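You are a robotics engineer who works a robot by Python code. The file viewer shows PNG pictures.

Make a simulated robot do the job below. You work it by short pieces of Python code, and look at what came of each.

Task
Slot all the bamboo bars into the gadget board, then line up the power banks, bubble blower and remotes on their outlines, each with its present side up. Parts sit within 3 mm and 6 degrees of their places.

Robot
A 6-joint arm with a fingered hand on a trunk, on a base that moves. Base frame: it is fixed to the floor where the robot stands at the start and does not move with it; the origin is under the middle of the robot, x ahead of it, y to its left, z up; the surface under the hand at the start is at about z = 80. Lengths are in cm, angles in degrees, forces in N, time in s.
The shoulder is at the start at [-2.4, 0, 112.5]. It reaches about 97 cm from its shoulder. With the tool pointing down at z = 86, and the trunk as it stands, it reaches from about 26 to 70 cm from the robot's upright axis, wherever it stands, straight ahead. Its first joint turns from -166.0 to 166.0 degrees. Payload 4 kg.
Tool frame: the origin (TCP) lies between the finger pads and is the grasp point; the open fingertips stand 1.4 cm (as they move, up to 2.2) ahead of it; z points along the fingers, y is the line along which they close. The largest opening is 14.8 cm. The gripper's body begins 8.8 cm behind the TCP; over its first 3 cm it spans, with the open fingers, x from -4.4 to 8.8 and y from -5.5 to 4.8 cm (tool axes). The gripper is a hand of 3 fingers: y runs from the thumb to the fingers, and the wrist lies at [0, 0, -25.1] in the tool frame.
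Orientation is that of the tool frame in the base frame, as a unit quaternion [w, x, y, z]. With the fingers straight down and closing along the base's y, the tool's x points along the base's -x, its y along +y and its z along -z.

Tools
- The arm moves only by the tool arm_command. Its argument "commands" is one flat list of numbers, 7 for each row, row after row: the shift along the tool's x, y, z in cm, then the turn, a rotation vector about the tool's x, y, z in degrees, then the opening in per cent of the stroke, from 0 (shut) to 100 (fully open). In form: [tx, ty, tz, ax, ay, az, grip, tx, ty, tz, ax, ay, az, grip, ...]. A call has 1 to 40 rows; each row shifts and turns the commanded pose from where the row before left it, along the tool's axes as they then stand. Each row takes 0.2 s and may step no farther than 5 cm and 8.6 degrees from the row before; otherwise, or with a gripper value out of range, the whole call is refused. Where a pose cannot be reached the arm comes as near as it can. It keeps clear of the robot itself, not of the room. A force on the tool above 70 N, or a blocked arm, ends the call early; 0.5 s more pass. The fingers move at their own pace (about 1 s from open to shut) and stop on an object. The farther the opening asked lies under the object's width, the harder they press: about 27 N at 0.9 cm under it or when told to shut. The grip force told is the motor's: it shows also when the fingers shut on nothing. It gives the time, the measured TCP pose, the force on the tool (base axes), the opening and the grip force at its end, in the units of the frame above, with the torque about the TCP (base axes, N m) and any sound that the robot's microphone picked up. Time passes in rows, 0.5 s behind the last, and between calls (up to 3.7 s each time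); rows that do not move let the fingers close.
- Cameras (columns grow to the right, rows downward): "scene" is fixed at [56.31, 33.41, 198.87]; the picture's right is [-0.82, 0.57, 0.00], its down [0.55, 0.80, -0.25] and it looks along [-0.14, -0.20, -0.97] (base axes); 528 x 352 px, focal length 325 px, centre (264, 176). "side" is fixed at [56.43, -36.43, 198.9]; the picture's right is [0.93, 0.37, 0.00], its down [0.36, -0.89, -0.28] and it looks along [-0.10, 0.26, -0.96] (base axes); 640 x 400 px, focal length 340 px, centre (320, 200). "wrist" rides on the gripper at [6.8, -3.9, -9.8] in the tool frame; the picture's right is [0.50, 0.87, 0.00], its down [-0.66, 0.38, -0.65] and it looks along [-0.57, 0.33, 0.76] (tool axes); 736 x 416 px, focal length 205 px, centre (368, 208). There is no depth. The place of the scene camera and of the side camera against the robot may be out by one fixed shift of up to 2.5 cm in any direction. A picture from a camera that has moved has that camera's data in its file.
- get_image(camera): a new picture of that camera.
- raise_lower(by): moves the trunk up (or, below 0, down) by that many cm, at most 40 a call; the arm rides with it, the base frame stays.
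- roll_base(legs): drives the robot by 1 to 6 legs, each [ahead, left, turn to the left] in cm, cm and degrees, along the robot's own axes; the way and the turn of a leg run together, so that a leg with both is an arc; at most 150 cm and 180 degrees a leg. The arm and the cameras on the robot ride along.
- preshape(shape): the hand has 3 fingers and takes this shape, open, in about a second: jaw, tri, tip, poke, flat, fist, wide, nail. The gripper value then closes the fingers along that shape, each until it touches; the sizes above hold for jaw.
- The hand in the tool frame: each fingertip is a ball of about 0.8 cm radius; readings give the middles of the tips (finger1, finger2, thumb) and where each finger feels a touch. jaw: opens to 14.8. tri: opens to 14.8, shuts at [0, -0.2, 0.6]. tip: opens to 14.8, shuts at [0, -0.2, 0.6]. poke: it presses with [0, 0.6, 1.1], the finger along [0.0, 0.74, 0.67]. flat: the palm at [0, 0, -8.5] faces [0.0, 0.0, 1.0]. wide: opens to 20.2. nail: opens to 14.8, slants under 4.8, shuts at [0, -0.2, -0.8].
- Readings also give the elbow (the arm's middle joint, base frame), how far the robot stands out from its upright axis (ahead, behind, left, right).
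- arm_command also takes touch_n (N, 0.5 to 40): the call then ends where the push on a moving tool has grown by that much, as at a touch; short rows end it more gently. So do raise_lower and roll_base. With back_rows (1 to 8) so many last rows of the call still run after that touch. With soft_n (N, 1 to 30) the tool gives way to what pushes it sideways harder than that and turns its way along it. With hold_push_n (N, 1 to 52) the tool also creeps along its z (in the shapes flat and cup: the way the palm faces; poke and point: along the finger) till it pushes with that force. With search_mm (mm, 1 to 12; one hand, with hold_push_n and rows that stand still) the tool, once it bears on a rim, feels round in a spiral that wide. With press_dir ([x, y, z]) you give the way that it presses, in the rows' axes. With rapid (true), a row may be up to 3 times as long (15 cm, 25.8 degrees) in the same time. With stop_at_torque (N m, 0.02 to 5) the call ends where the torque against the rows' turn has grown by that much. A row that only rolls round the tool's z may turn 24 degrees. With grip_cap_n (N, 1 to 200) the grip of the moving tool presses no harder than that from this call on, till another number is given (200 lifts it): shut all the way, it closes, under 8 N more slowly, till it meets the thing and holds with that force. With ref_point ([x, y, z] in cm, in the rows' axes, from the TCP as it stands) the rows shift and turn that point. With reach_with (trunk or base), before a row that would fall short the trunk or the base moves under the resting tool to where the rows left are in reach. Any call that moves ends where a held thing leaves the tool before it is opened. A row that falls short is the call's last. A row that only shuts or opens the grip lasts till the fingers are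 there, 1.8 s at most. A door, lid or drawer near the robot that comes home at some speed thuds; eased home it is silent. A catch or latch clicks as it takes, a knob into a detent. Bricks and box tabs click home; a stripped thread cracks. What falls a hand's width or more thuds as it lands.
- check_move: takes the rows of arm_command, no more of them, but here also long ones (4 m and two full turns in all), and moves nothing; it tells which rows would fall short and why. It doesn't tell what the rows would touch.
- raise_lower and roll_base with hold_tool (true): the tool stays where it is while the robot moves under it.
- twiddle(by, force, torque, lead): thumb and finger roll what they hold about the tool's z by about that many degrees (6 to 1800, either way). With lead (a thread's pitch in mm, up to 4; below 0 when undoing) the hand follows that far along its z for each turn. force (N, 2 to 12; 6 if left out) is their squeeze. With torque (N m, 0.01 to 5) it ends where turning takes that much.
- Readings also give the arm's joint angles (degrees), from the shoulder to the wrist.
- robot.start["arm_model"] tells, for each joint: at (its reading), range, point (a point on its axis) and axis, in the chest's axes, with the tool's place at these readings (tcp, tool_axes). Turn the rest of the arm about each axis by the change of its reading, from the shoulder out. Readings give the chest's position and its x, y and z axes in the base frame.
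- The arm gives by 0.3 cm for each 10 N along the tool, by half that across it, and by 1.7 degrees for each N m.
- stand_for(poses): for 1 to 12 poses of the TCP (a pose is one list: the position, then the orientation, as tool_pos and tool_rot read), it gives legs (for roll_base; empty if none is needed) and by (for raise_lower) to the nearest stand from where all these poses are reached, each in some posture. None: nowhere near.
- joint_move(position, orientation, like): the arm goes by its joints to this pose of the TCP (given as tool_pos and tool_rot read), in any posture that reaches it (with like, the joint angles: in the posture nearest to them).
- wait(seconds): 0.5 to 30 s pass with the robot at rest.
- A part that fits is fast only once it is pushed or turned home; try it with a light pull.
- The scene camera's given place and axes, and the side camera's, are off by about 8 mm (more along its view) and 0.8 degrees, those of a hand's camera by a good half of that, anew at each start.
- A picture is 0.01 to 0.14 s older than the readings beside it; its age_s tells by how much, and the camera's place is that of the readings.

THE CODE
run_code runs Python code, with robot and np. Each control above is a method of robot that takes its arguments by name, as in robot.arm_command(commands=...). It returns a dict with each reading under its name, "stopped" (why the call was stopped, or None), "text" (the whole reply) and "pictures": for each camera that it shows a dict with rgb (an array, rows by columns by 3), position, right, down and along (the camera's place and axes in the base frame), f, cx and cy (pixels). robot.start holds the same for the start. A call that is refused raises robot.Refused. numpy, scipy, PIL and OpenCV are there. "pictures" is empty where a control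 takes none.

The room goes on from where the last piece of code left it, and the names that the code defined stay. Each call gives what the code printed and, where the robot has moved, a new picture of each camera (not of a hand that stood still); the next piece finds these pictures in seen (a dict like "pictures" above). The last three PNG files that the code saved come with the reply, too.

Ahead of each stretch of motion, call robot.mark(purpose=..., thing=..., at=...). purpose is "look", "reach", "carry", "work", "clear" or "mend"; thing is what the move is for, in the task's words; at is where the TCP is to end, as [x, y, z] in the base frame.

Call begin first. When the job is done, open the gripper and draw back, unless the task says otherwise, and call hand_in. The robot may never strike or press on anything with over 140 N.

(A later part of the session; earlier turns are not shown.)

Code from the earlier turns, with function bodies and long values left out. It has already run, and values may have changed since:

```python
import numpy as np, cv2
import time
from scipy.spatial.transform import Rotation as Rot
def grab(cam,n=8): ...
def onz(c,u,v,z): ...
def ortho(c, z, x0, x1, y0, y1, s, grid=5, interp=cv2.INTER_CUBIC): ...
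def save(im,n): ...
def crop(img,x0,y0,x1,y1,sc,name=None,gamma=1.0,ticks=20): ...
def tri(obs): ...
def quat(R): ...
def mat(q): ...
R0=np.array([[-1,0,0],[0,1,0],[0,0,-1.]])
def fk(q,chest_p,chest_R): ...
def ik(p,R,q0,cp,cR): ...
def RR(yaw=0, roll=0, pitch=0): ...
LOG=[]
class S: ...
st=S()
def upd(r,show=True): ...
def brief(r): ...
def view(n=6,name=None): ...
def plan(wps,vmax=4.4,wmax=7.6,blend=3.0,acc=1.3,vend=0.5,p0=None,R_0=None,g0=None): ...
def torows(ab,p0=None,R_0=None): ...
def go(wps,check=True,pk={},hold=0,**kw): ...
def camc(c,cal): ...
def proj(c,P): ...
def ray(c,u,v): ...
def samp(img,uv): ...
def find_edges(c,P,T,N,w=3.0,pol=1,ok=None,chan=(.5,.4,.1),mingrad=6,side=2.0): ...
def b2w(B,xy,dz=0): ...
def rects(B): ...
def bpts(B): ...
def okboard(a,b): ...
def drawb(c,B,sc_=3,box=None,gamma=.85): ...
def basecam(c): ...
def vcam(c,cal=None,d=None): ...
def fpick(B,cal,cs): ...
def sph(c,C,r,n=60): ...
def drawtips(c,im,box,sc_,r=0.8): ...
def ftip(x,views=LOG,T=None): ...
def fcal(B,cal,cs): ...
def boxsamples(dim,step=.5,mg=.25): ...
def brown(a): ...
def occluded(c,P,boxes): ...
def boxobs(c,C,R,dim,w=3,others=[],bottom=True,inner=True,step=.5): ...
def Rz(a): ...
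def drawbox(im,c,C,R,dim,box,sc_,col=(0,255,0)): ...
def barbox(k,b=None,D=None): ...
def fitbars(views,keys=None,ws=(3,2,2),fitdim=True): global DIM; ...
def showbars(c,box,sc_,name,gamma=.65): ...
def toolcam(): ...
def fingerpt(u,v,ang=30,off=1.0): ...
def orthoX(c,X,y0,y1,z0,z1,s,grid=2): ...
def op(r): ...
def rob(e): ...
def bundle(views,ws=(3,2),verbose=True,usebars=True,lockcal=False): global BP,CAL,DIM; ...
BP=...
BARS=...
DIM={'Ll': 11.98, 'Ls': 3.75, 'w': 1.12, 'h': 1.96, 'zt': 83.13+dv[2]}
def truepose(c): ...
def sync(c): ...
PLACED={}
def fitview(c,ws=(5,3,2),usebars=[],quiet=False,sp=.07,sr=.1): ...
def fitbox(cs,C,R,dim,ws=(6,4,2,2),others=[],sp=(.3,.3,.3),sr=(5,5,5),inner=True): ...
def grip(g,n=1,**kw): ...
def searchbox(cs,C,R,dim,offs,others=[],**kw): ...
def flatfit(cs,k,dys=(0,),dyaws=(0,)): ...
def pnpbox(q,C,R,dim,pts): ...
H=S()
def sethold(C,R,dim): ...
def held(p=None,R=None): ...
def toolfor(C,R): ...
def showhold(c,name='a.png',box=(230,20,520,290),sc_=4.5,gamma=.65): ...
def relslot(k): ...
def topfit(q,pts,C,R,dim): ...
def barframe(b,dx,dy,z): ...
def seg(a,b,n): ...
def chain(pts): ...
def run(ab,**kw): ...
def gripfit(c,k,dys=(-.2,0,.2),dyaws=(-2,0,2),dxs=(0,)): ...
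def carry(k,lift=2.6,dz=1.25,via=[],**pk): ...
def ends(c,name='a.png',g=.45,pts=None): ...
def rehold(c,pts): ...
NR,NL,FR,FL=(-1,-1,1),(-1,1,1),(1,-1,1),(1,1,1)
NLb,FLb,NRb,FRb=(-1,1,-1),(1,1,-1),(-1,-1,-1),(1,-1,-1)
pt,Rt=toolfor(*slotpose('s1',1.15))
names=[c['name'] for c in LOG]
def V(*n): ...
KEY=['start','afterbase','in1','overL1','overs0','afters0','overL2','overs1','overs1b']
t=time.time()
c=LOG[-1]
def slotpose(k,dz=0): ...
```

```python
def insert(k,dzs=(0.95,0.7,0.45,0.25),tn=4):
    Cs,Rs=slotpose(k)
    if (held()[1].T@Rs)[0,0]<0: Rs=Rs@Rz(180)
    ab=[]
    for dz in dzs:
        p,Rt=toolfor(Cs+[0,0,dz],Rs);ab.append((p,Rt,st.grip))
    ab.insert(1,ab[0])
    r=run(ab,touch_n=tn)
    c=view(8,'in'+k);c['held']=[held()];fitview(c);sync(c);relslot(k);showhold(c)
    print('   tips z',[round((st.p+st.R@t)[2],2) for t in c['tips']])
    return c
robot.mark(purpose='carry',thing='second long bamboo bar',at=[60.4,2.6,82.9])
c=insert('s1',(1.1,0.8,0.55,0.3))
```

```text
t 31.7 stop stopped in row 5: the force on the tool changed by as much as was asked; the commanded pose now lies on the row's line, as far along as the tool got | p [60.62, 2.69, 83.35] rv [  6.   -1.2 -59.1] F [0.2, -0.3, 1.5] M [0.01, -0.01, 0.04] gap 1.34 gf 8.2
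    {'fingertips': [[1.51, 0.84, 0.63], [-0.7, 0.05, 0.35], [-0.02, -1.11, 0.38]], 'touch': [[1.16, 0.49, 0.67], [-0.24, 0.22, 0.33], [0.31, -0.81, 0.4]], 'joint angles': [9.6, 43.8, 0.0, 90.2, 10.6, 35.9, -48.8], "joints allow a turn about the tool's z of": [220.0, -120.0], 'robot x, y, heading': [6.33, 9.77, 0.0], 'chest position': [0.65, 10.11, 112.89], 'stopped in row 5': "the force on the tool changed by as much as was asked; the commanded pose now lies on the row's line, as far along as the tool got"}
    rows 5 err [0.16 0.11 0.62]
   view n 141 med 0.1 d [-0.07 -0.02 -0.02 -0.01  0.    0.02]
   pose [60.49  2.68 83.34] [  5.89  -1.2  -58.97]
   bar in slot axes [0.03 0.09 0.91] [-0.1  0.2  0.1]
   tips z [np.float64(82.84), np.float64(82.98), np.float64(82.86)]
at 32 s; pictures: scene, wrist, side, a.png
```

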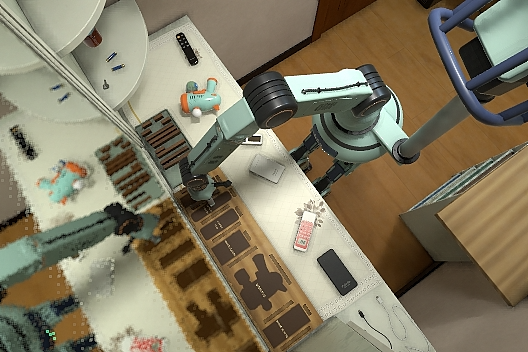

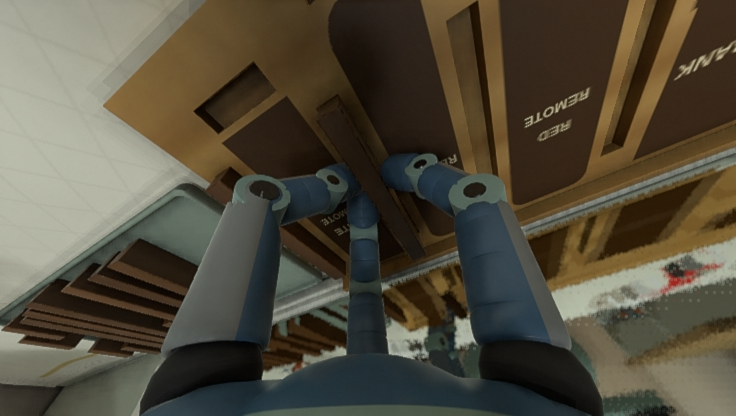

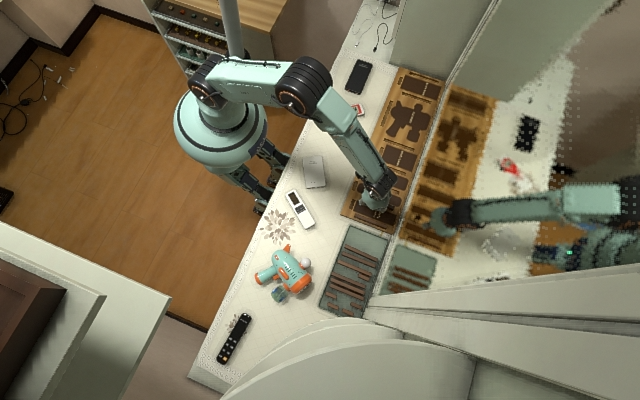

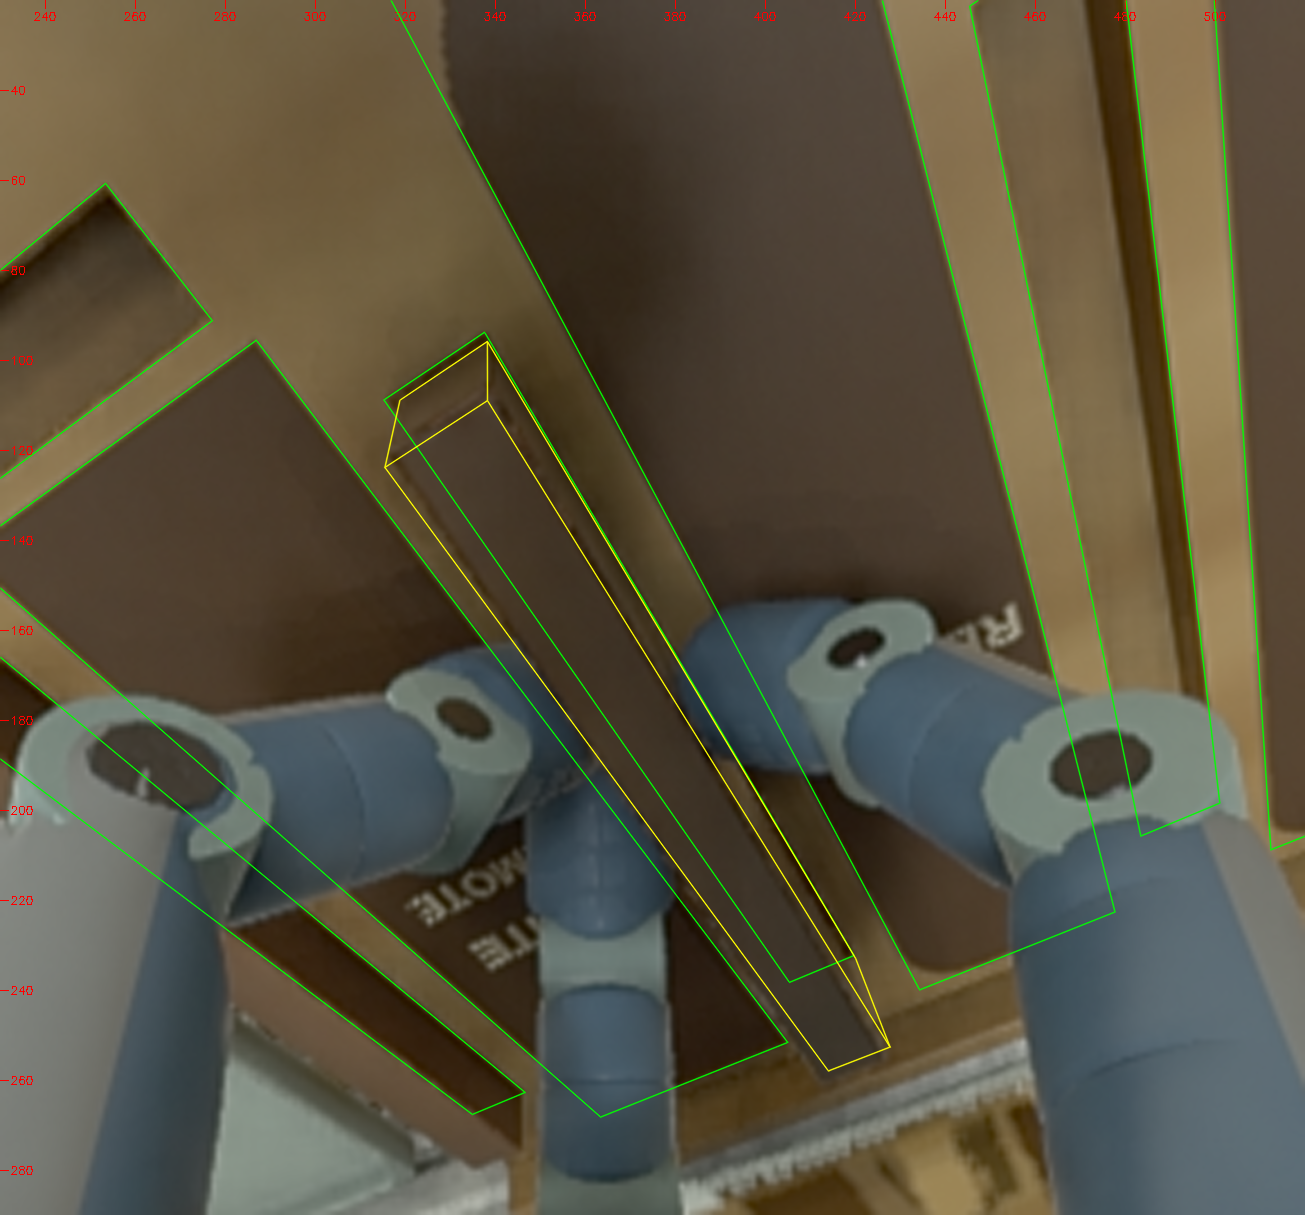

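```python
c=LOG[-1];c['rgb']=grab('wrist',20)['rgb'];ends(c,g=.42)
```

```text
at 32 s; pictures: a.png
```

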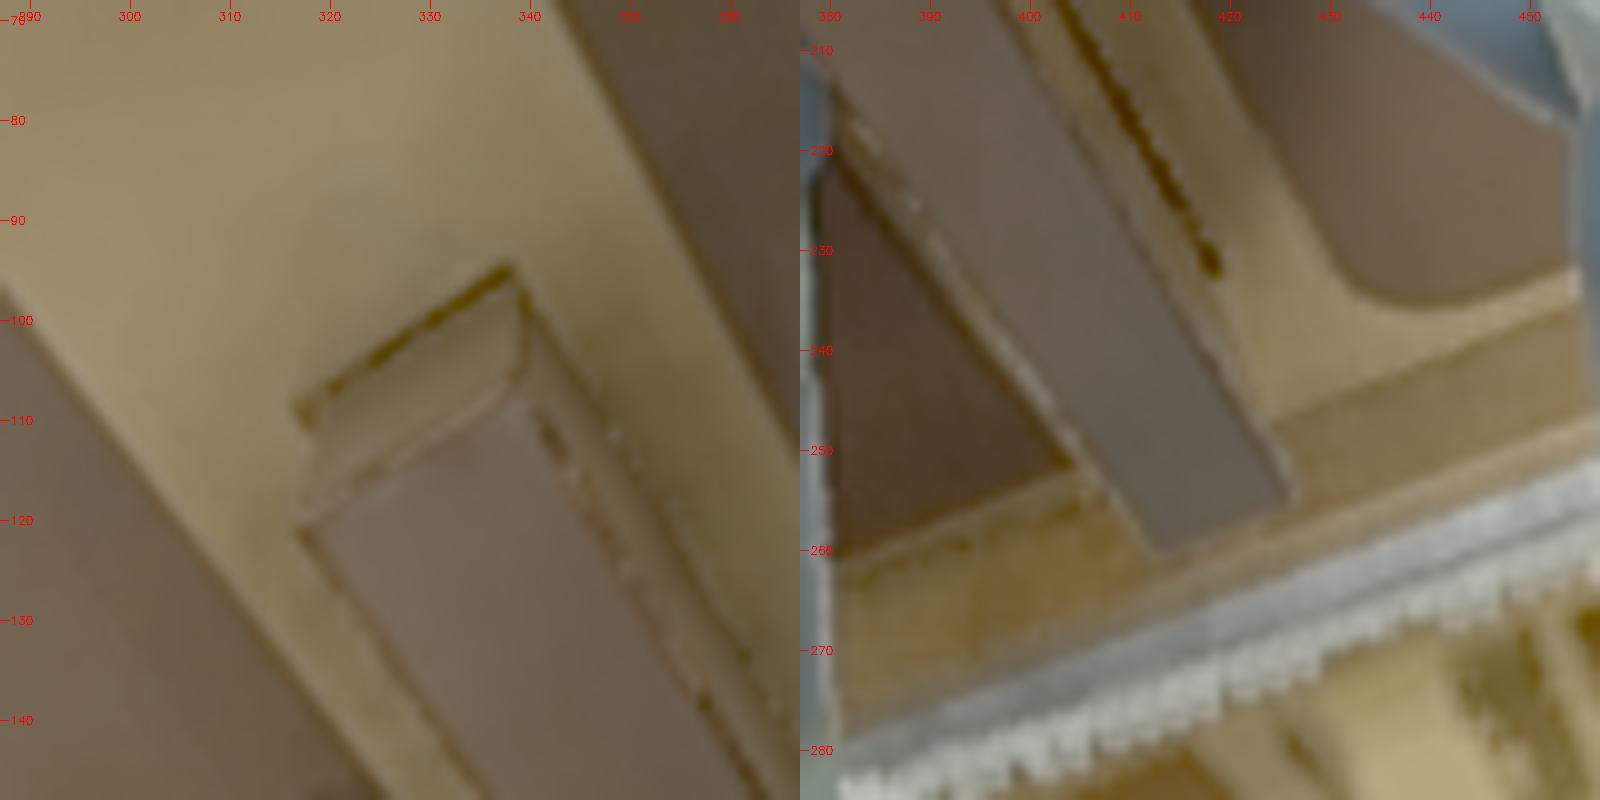

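```python
rehold(c,[(NR,(316.7,120.8)),(NL,(339.7,107)),(NLb,(339,96.5)),(NRb,(319,110)),(FR,(413.3,261.3)),(FL,(427.3,255.5))])
relslot('s1')
def corners(k):
    C,R,dim=held();Cs,Rs=slotpose(k)
    if (R.T@Rs)[0,0]<0: Rs=Rs@Rz(180)
    print('   bottom corners in slot axes (z over board)',[(Rs.T@(C+R@(np.array(u)*dim/2)-Cs)+[0,0,DIM['h']/2-.8]).round(2).tolist() for u in (NRb,NLb,FRb,FLb)])
corners('s1');print((BP['sx1']-BP['sx0'])/2,BP['sw']/2)
q=vcam(c);Cs,Rs=slotpose('s1')
for uv in[(338,94),(316,108.5),(419.3,232.5),(339,96.5),(418,234.5)]: print((Rs.T@(onz(q,*uv,BP['z'])-Cs)).round(2))
```

```text
pnp res [ 0.2  0.5 -0.1 -0.4 -0.4  0.3  0.3 -0.5  0.2  0.  -0.2  0.1]
   bar [61.66  3.3  82.81] [-2.9 -2.  -1.1] tips in bar [array([-1.21,  1.12,  0.13]), array([-0.72, -1.19,  0.13]), array([-2.06, -1.22,  0.06])]
   bar in slot axes [0.06 0.01 0.91] [-2.9 -2.  -0.8]
   bottom corners in slot axes (z over board) [[-5.9, -0.53, -0.07], [-5.88, 0.6, -0.13], [6.08, -0.69, 0.36], [6.1, 0.44, 0.3]]
6.033551980321793 0.6566150235205861
[-6.02  0.67 -0.19]
[-6.03 -0.62 -0.19]
[ 6.03  0.61 -0.19]
[-5.91  0.65 -0.19]
[ 6.21  0.43 -0.19]
at 32 s; pictures: none, as the robot has not moved
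```

```python
c=insert('s1',(0.95,0.75,0.55,0.35,0.25),tn=5)
```

```text
t 33.2 stop stopped in row 5: the force on the tool changed by as much as was asked; the commanded pose now lies on the row's line, as far along as the tool got | p [60.45, 2.44, 83.33] rv [  7.5   2.  -58.3] F [0.6, 0.3, 2.2] M [0.0, -0.01, -0.03] gap 1.35 gf 8.2
    {'fingertips': [[1.54, 0.81, 0.59], [-0.73, 0.02, 0.36], [-0.05, -1.1, 0.34]], 'touch': [[1.04, 0.56, 0.63], [-0.19, 0.16, 0.5], [0.04, -0.81, 0.62]], 'joint angles': [10.8, 45.0, 0.0, 87.9, 13.9, 40.0, -52.9], "joints allow a turn about the tool's z of": [220.0, -120.0], 'robot x, y, heading': [6.33, 9.77, 0.0], 'chest position': [0.66, 10.12, 112.89], 'stopped in row 5': "the force on the tool changed by as much as was asked; the commanded pose now lies on the row's line, as far along as the tool got"}
    rows 6 err [-0.   -0.18  0.64]
   view n 142 med 0.08 d [ 0.    0.08 -0.   -0.   -0.02 -0.  ]
   pose [60.41  2.57 83.29] [  7.52   1.99 -58.28]
   bar in slot axes [-0.04 -0.05  0.86] [-0.1 -0.2 -0. ]
   tips z [np.float64(82.92), np.float64(82.87), np.float64(82.85)]
at 33 s; pictures: scene, wrist, side, a.png
```

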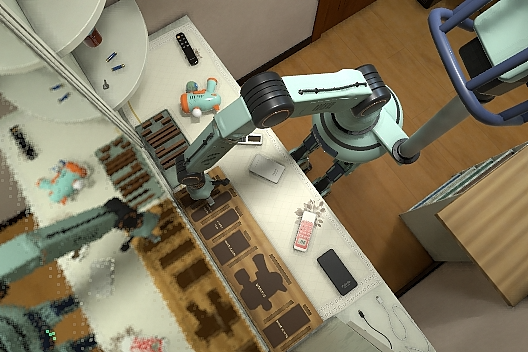

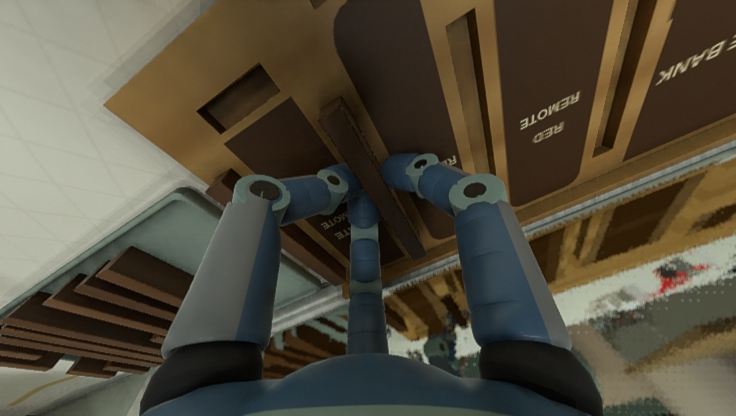

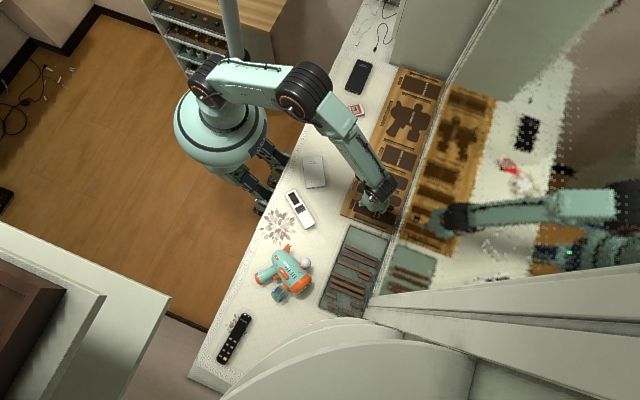

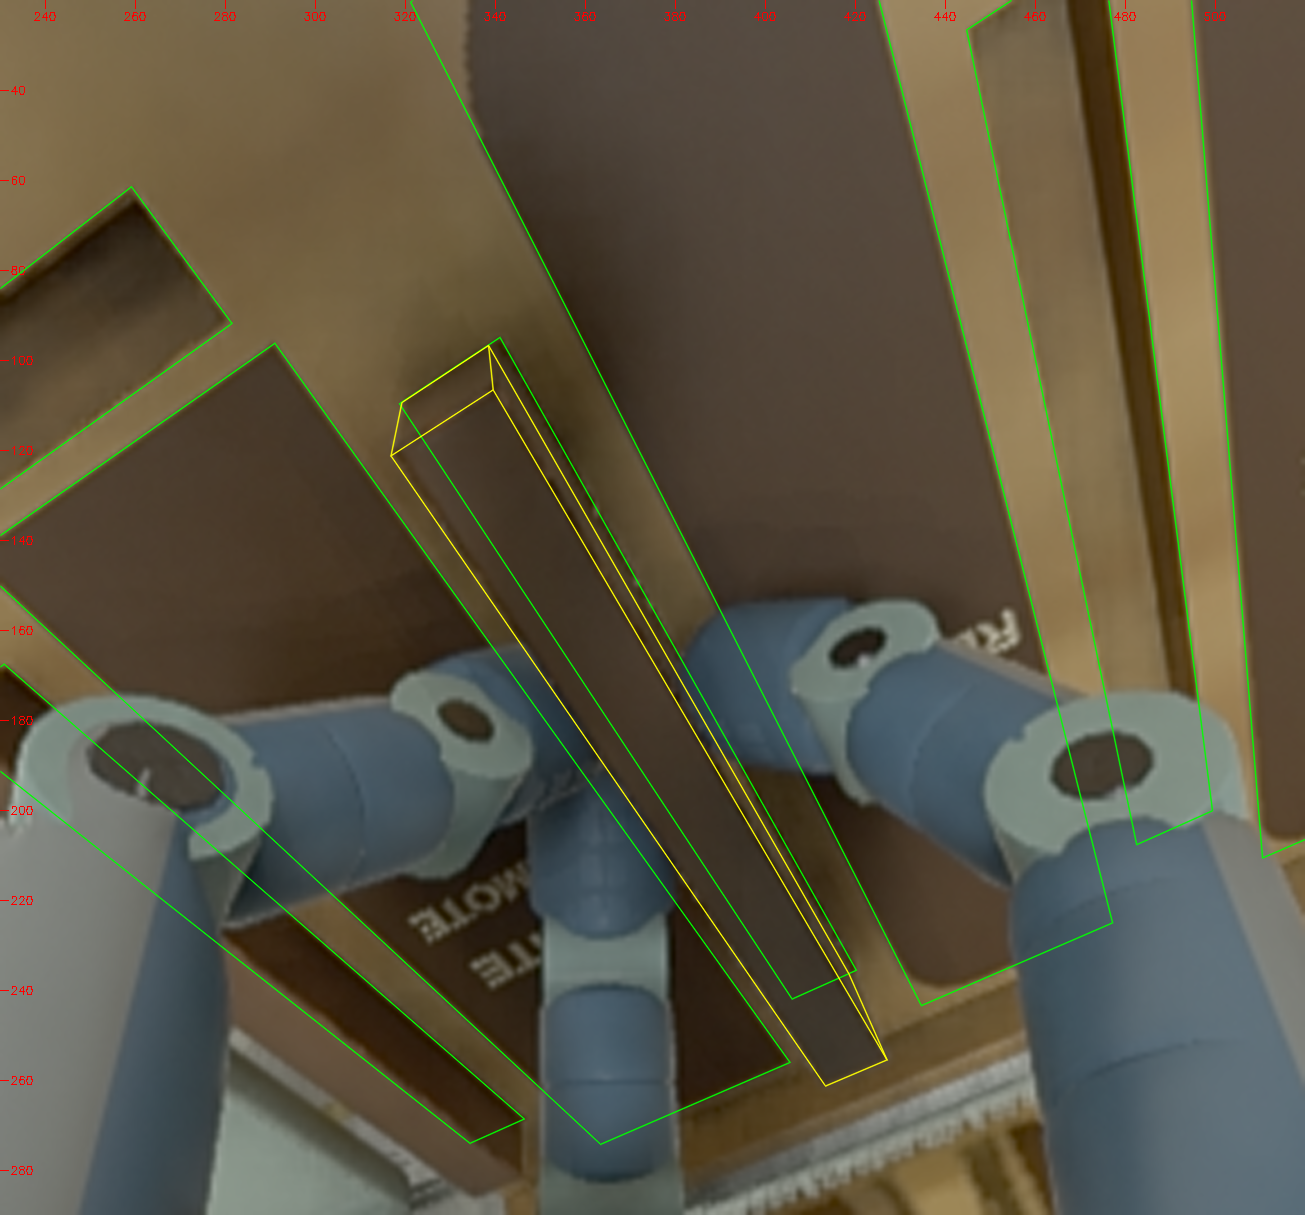

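```python
def slide(offs,push=2.5,**kw):
    ab=[(st.p+np.array(o,float),st.R,st.grip) for o in offs]
    return run(ab,hold_push_n=push,press_dir=[float(x) for x in st.R.T@[0,0,-1]],**kw)
def look(k,n=8):
    c=view(n,'in'+k);c['held']=[held()];fitview(c);sync(c);relslot(k);showhold(c)
    print('   tips z',[round(float((st.p+st.R@t)[2]),2) for t in c['tips']]);return c
r=slide([(.04,.04,0),(.08,.08,0),(.12,.12,0),(.15,.15,0),(.12,.12,0),(.08,.08,0),(.08,.08,0)]);print(r['text'][-400:])
c=look('s1')
```

```text
t 34.9 stop None | p [60.5, 2.6, 83.26] rv [  7.5   1.9 -58.3] F [-0.2, -0.7, 2.1] M [-0.03, 0.04, -0.01] gap 1.41 gf 8.2
    {'fingertips': [[1.54, 0.81, 0.59], [-0.69, 0.04, 0.3], [-0.05, -1.1, 0.34]], 'touch': [[1.12, 0.51, 0.6], [-0.24, 0.24, 0.53], [0.01, -0.76, 0.72]], 'joint angles': [10.7, 45.1, 0.0, 87.7, 13.8, 40.1, -52.7], "joints allow a turn about the tool's z of": [220.0, -120.0], 'robot x, y, heading': [6.33, 9.77, 0.0], 'chest position': [0.65, 10.11, 112.89]}
    rows 7 err [ 0.01 -0.05 -0.03]
.76, 0.72]]
joint angles: [10.7, 45.1, 0.0, 87.7, 13.8, 40.1, -52.7]
elbow: [35.34, 4.66, 132.06]
joints allow a turn about the tool's z of: [220.0, -120.0]
trunk travel left (down, up): [-27.5, 4.2]
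robot x, y, heading: [6.33, 9.77, 0.0]
stands out: [59.4, 27.8, 35.1, 26.0]
chest position: [0.65, 10.11, 112.89]
chest axes: [[0.9912, 0.0001, -0.1321], [-0.0001, 1.0, 0.0001], [0.1321, 0.0, 0.9912]]
   view n 138 med 0.09 d [-0.03  0.12  0.02  0.04  0.02  0.03]
   pose [60.48  2.65 83.29] [  7.47   1.91 -58.3 ]
   bar in slot axes [0.03 0.02 0.85] [-0.1 -0.2 -0. ]
   tips z [82.92, 82.93, 82.85]
at 35 s; pictures: scene, wrist, side, a.png
```

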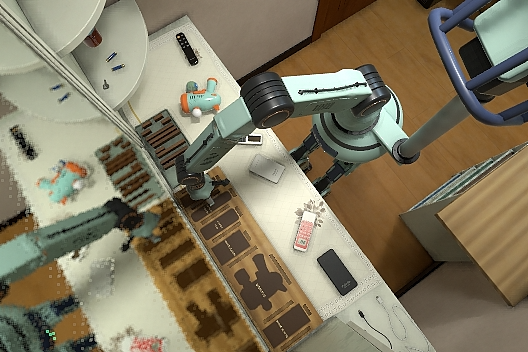

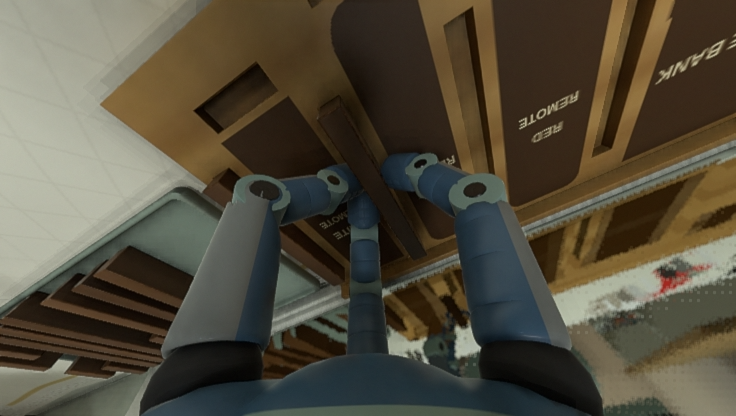

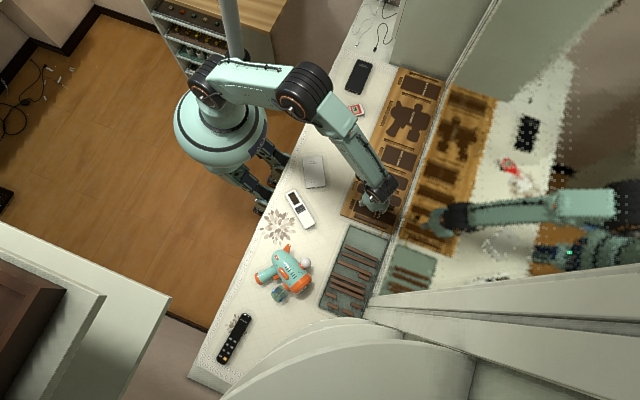

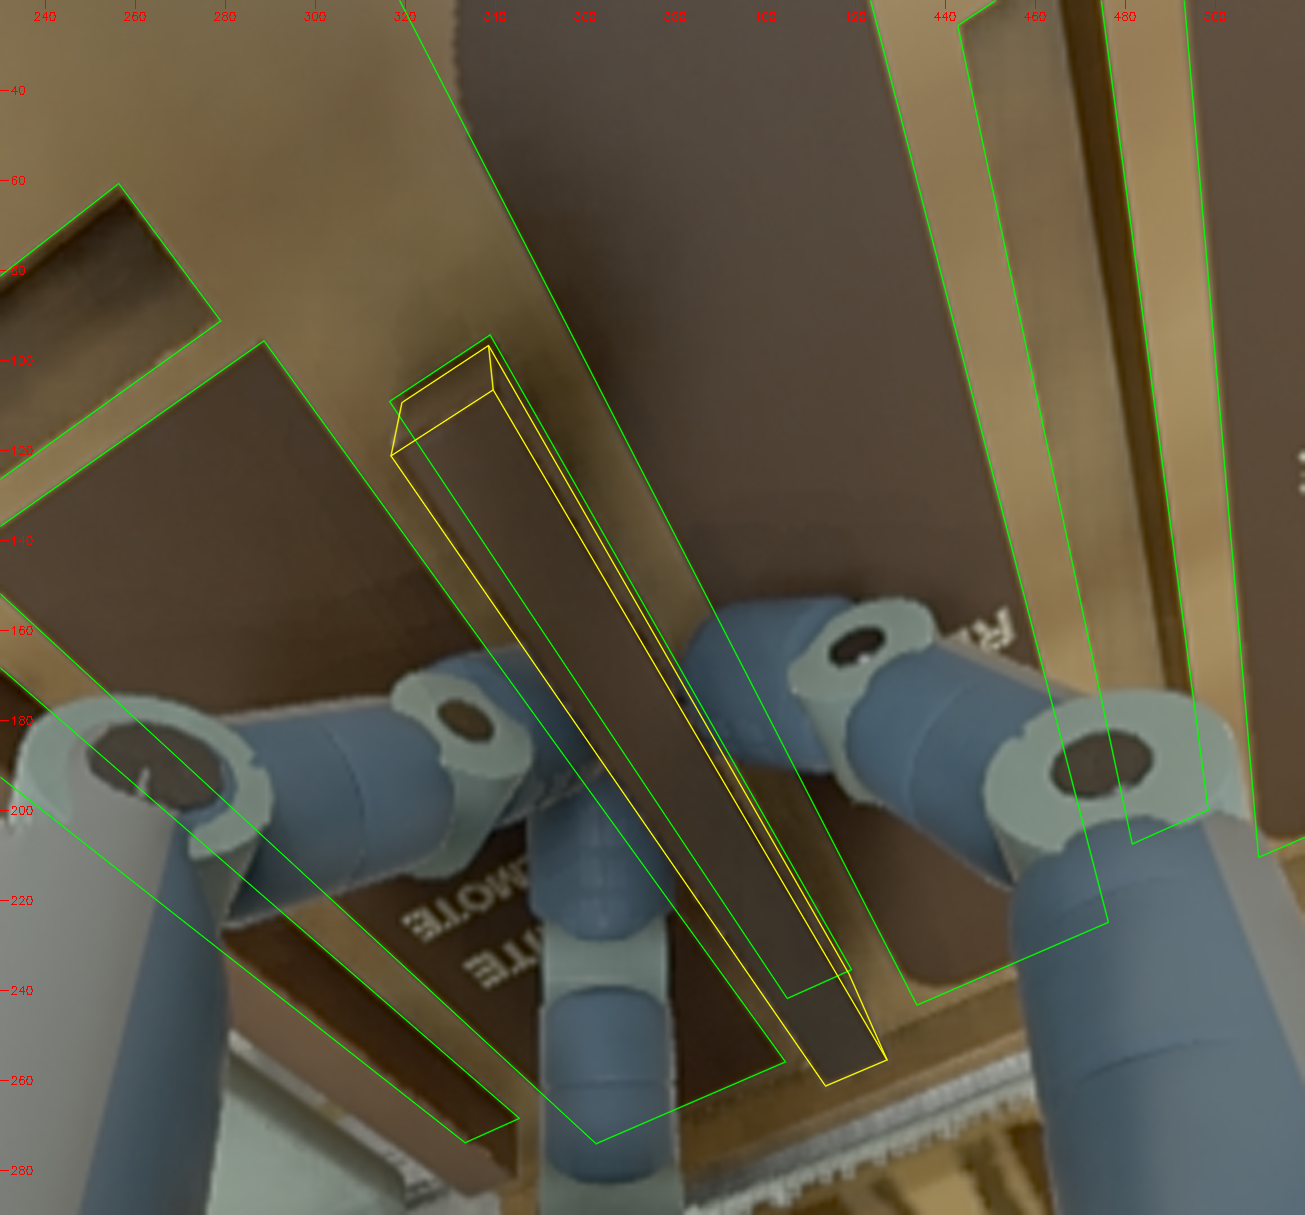

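```python
c=LOG[-1];c['rgb']=grab('wrist',20)['rgb'];box=(300,85,450,275)
im=crop(c['rgb'],*box,7,gamma=.45,ticks=10);save(drawtips(c,im,np.array(box),7,r=.8),'a.png')
print('DIP',fingerpt(420,163),fingerpt(333,180,270))
ends(c,'b.png',g=.42)
```

```text
DIP (np.float64(3.38), np.float64(-0.91)) (np.float64(2.42), np.float64(-1.57))
at 35 s; pictures: a.png, b.png
```

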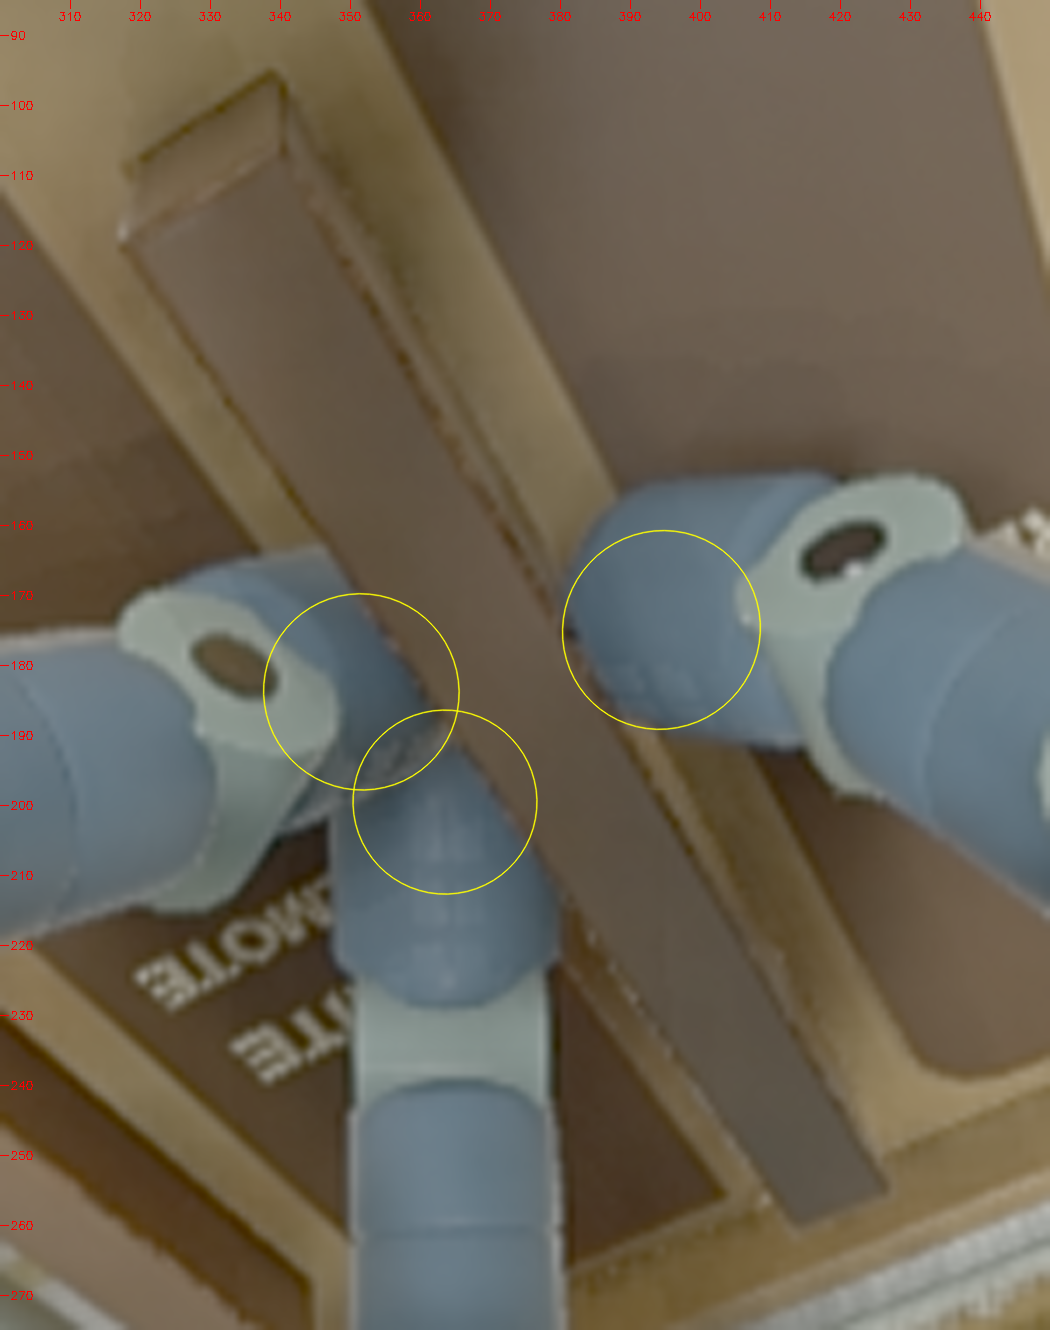

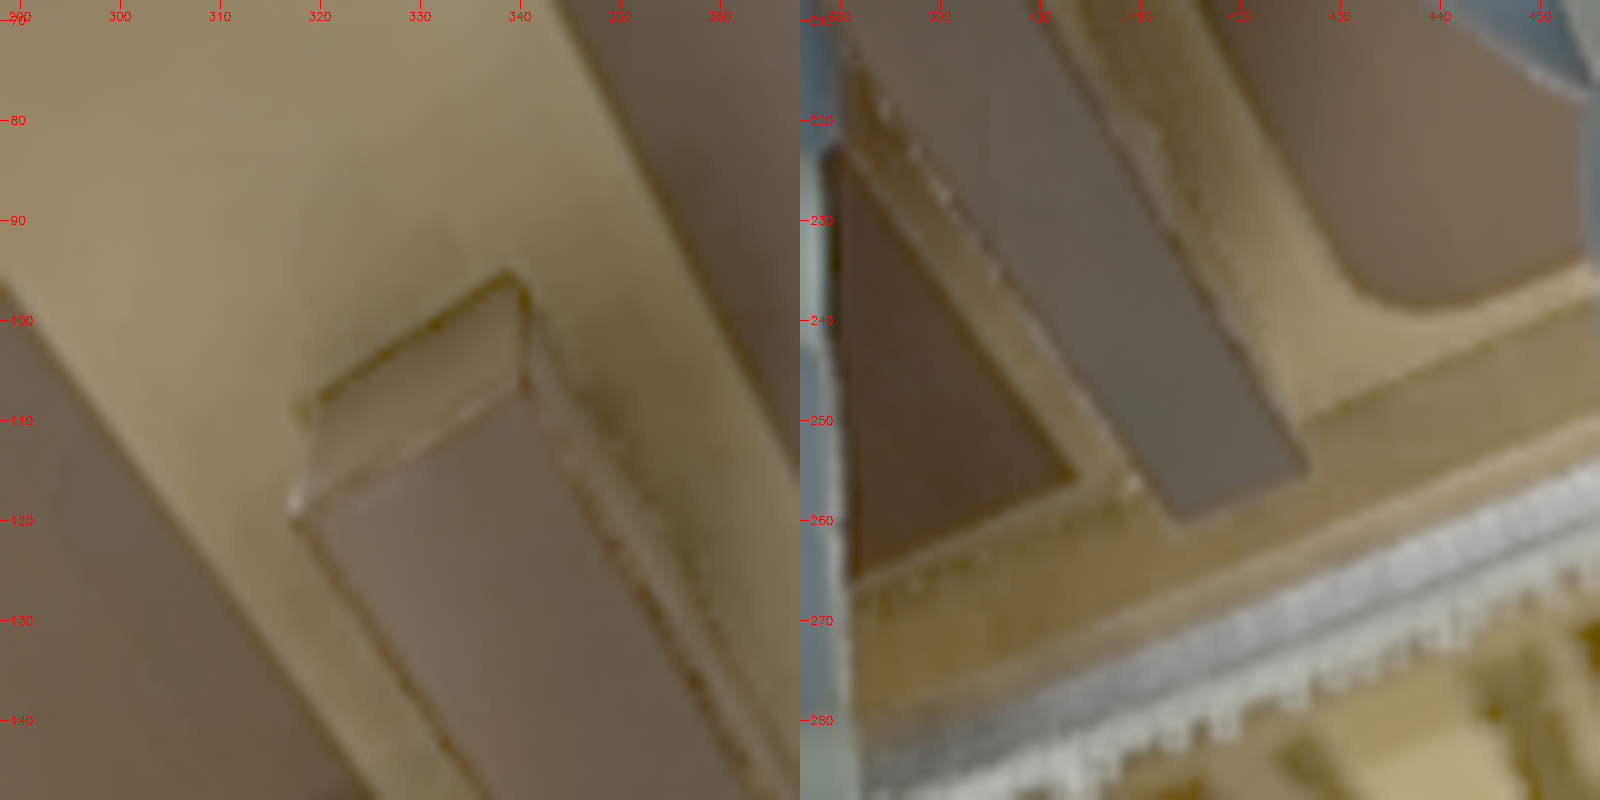

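```python
ab=chain([(st.p+[-.01,-.07,.03],None,0,1),(None,None,0,2),(None,None,17,1),(None,None,17,1)])
r=run(ab)
c=view(12,'rel1');c['held']=[held()];fitview(c);sync(c)
q=vcam(c);box=(290,70,460,280);im=drawb(q,BP,6,box,.45);drawbox(im,q,*slotpose('s1'),H.dim,box,6,(255,255,0));save(im,'a.png')
```

```text
t 36.7 stop None | p [60.52, 2.63, 83.26] rv [  7.5   2.  -58.3] F [0.5, 0.7, 1.8] M [-0.04, 0.01, 0.02] gap 2.54 gf 0.0
    {'mean force': [-0.11, 0.21, 1.91], 'fingertips': [[1.85, 1.18, 0.57], [-1.11, 0.33, 0.36], [-0.07, -1.58, 0.44]], 'touch': [None, None, [-0.48, -1.74, 1.23]], 'joint angles': [10.7, 45.1, 0.0, 87.6, 13.8, 40.1, -52.8], "joints allow a turn about the tool's z of": [220.0, -120.0], 'robot x, y, heading': [6.33, 9.77, 0.0], 'chest position': [0.66, 10.12, 112.89]}
    rows 5 err [ 0.05  0.05 -0.06]
   view n 135 med 0.09 d [-0.1  -0.09  0.01  0.02 -0.01 -0.03]
   pose [60.43  2.47 83.28] [  7.5    1.94 -58.35]
at 37 s; pictures: scene, wrist, side, a.png
```

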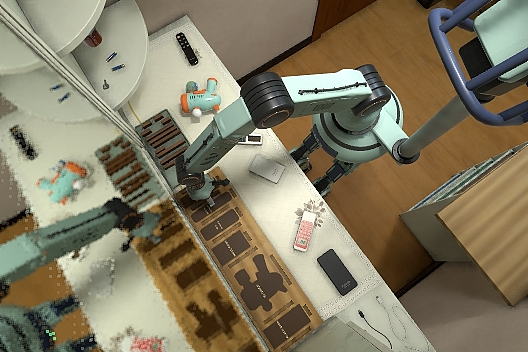

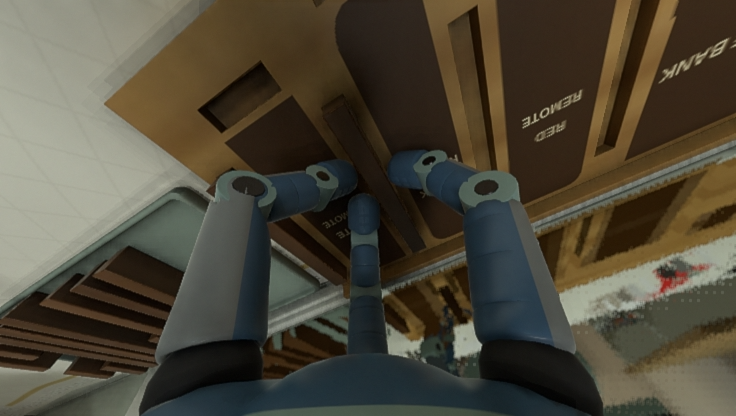

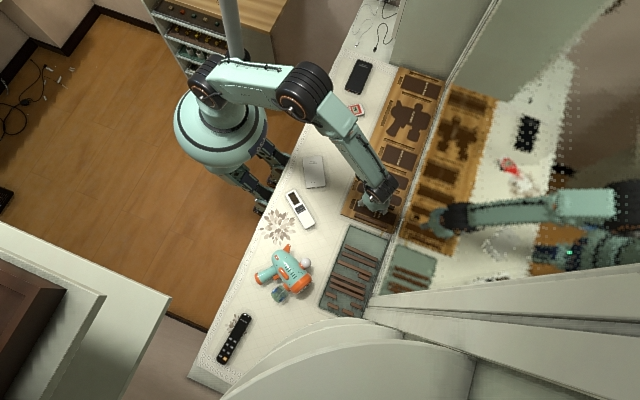

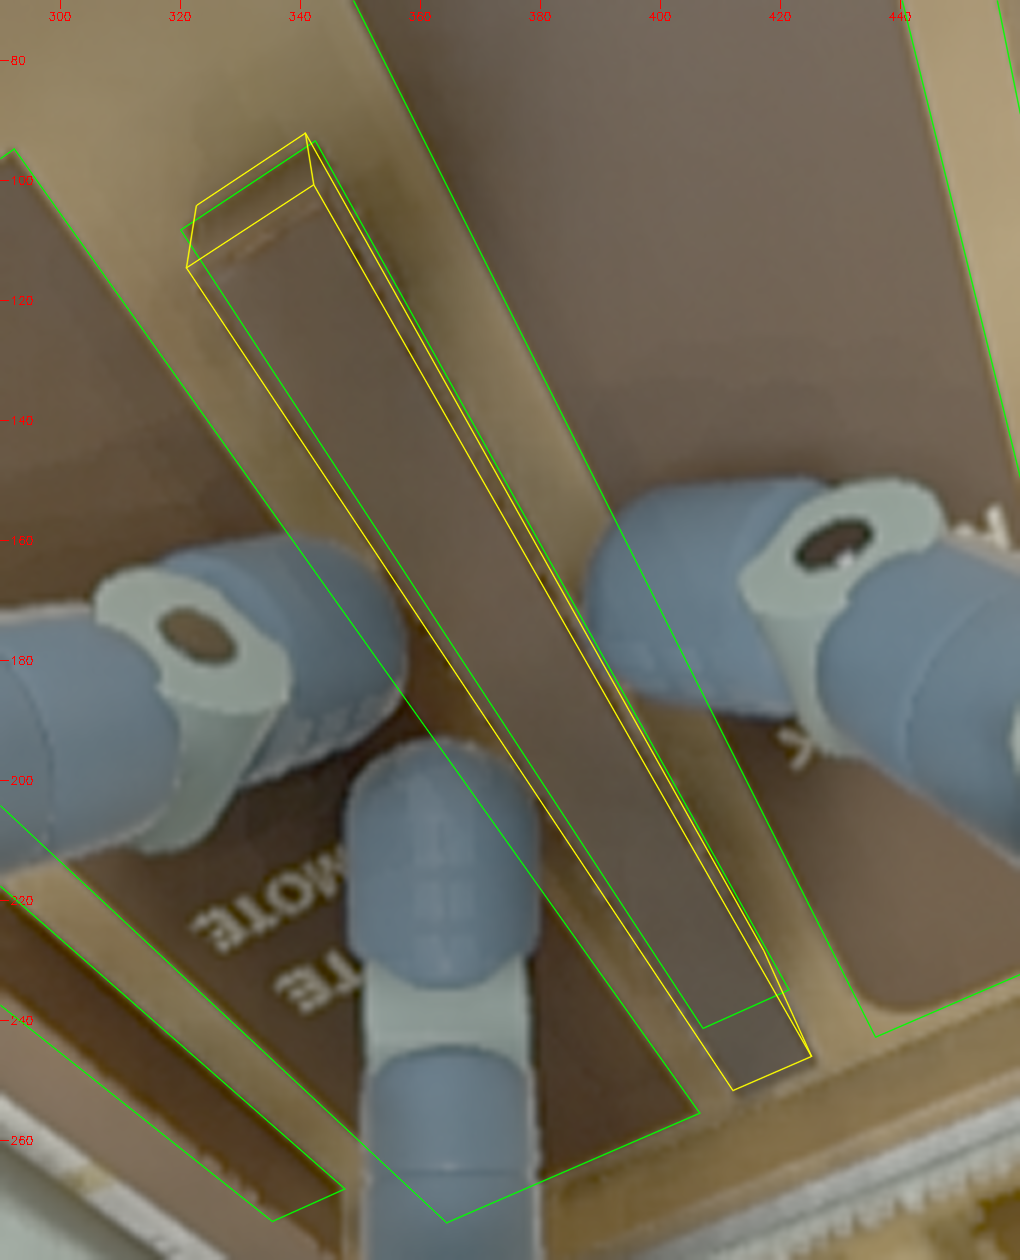

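```python
def place(k): PLACED[k]=slotpose(k,0.08)+((DIM['Ll'] if k in('s0','s1','s2','s3','s4','s5','s6','t5') else DIM['Ls'],DIM['w'],DIM['h']),)
place('s0');place('s1')
flatfit([vcam(x) for x in V('overs1b','overs1','rel1')],'L3',(0,-.3,-.6),(0,-2,-4))
b=BARS['L3']
robot.mark(purpose='clear',thing='second long bamboo bar',at=[60.4,2.5,86])
robot.mark(purpose='reach',thing='third long bamboo bar',at=[62.3,-13.2,83.1])
hov=barframe(b,0,-1.25+2.43,84.7)
r=go([(st.p+[0,0,3],None,24),(hov+[0,0,2],RR(b[2]),22),(hov,None,22)],pk=dict(blend=2))
c=view(8,'overL3');fitview(c,usebars=['L4','L5','L6']);sync(c);flatfit([vcam(c)],'L3',(0,-.2,.2),(0,-1.5,1.5))
print([(st.p+st.R@t).round(2) for t in c['tips']])
showbars(c,(150,20,560,300),4,'a.png',gamma=.6)
```

```text
L3 [ 62.18 -15.7   -4.21] (96, 0.4669509163056442)
t 39.5 stop None | p [62.31, -14.53, 84.49] rv [ 0.   0.2 -4.1] F [0.0, -0.2, 1.4] M [0.0, -0.01, -0.02] gap 3.33 gf 0.1
    {'fingertips': [[2.04, 1.29, 0.62], [-2.07, 1.25, 0.56], [-0.06, -2.48, 0.57]], 'joint angles': [22.6, 52.7, 0.0, 68.7, 3.5, 51.8, -110.4], "joints allow a turn about the tool's z of": [280.0, -60.0], 'robot x, y, heading': [6.33, 9.77, 0.0], 'chest position': [0.67, 10.11, 112.89]}
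    rows 12 err [ 0.04 -0.01 -0.21] [0.01 0.23 0.09]
   view n 334 med 0.28 d [-0.17 -0.03 -0.09 -0.01 -0.1  -0.12]
   pose [ 62.23 -14.51  84.5 ] [-0.06  0.03 -4.23]
   L3 [ 62.14 -15.66  -3.  ] (79, 0.09779439935663825)
[array([ 60.29, -13.07,  83.88]), array([ 64.39, -13.41,  83.94]), array([ 62.11, -16.99,  83.93])]
at 40 s; pictures: scene, wrist, side, a.png
```

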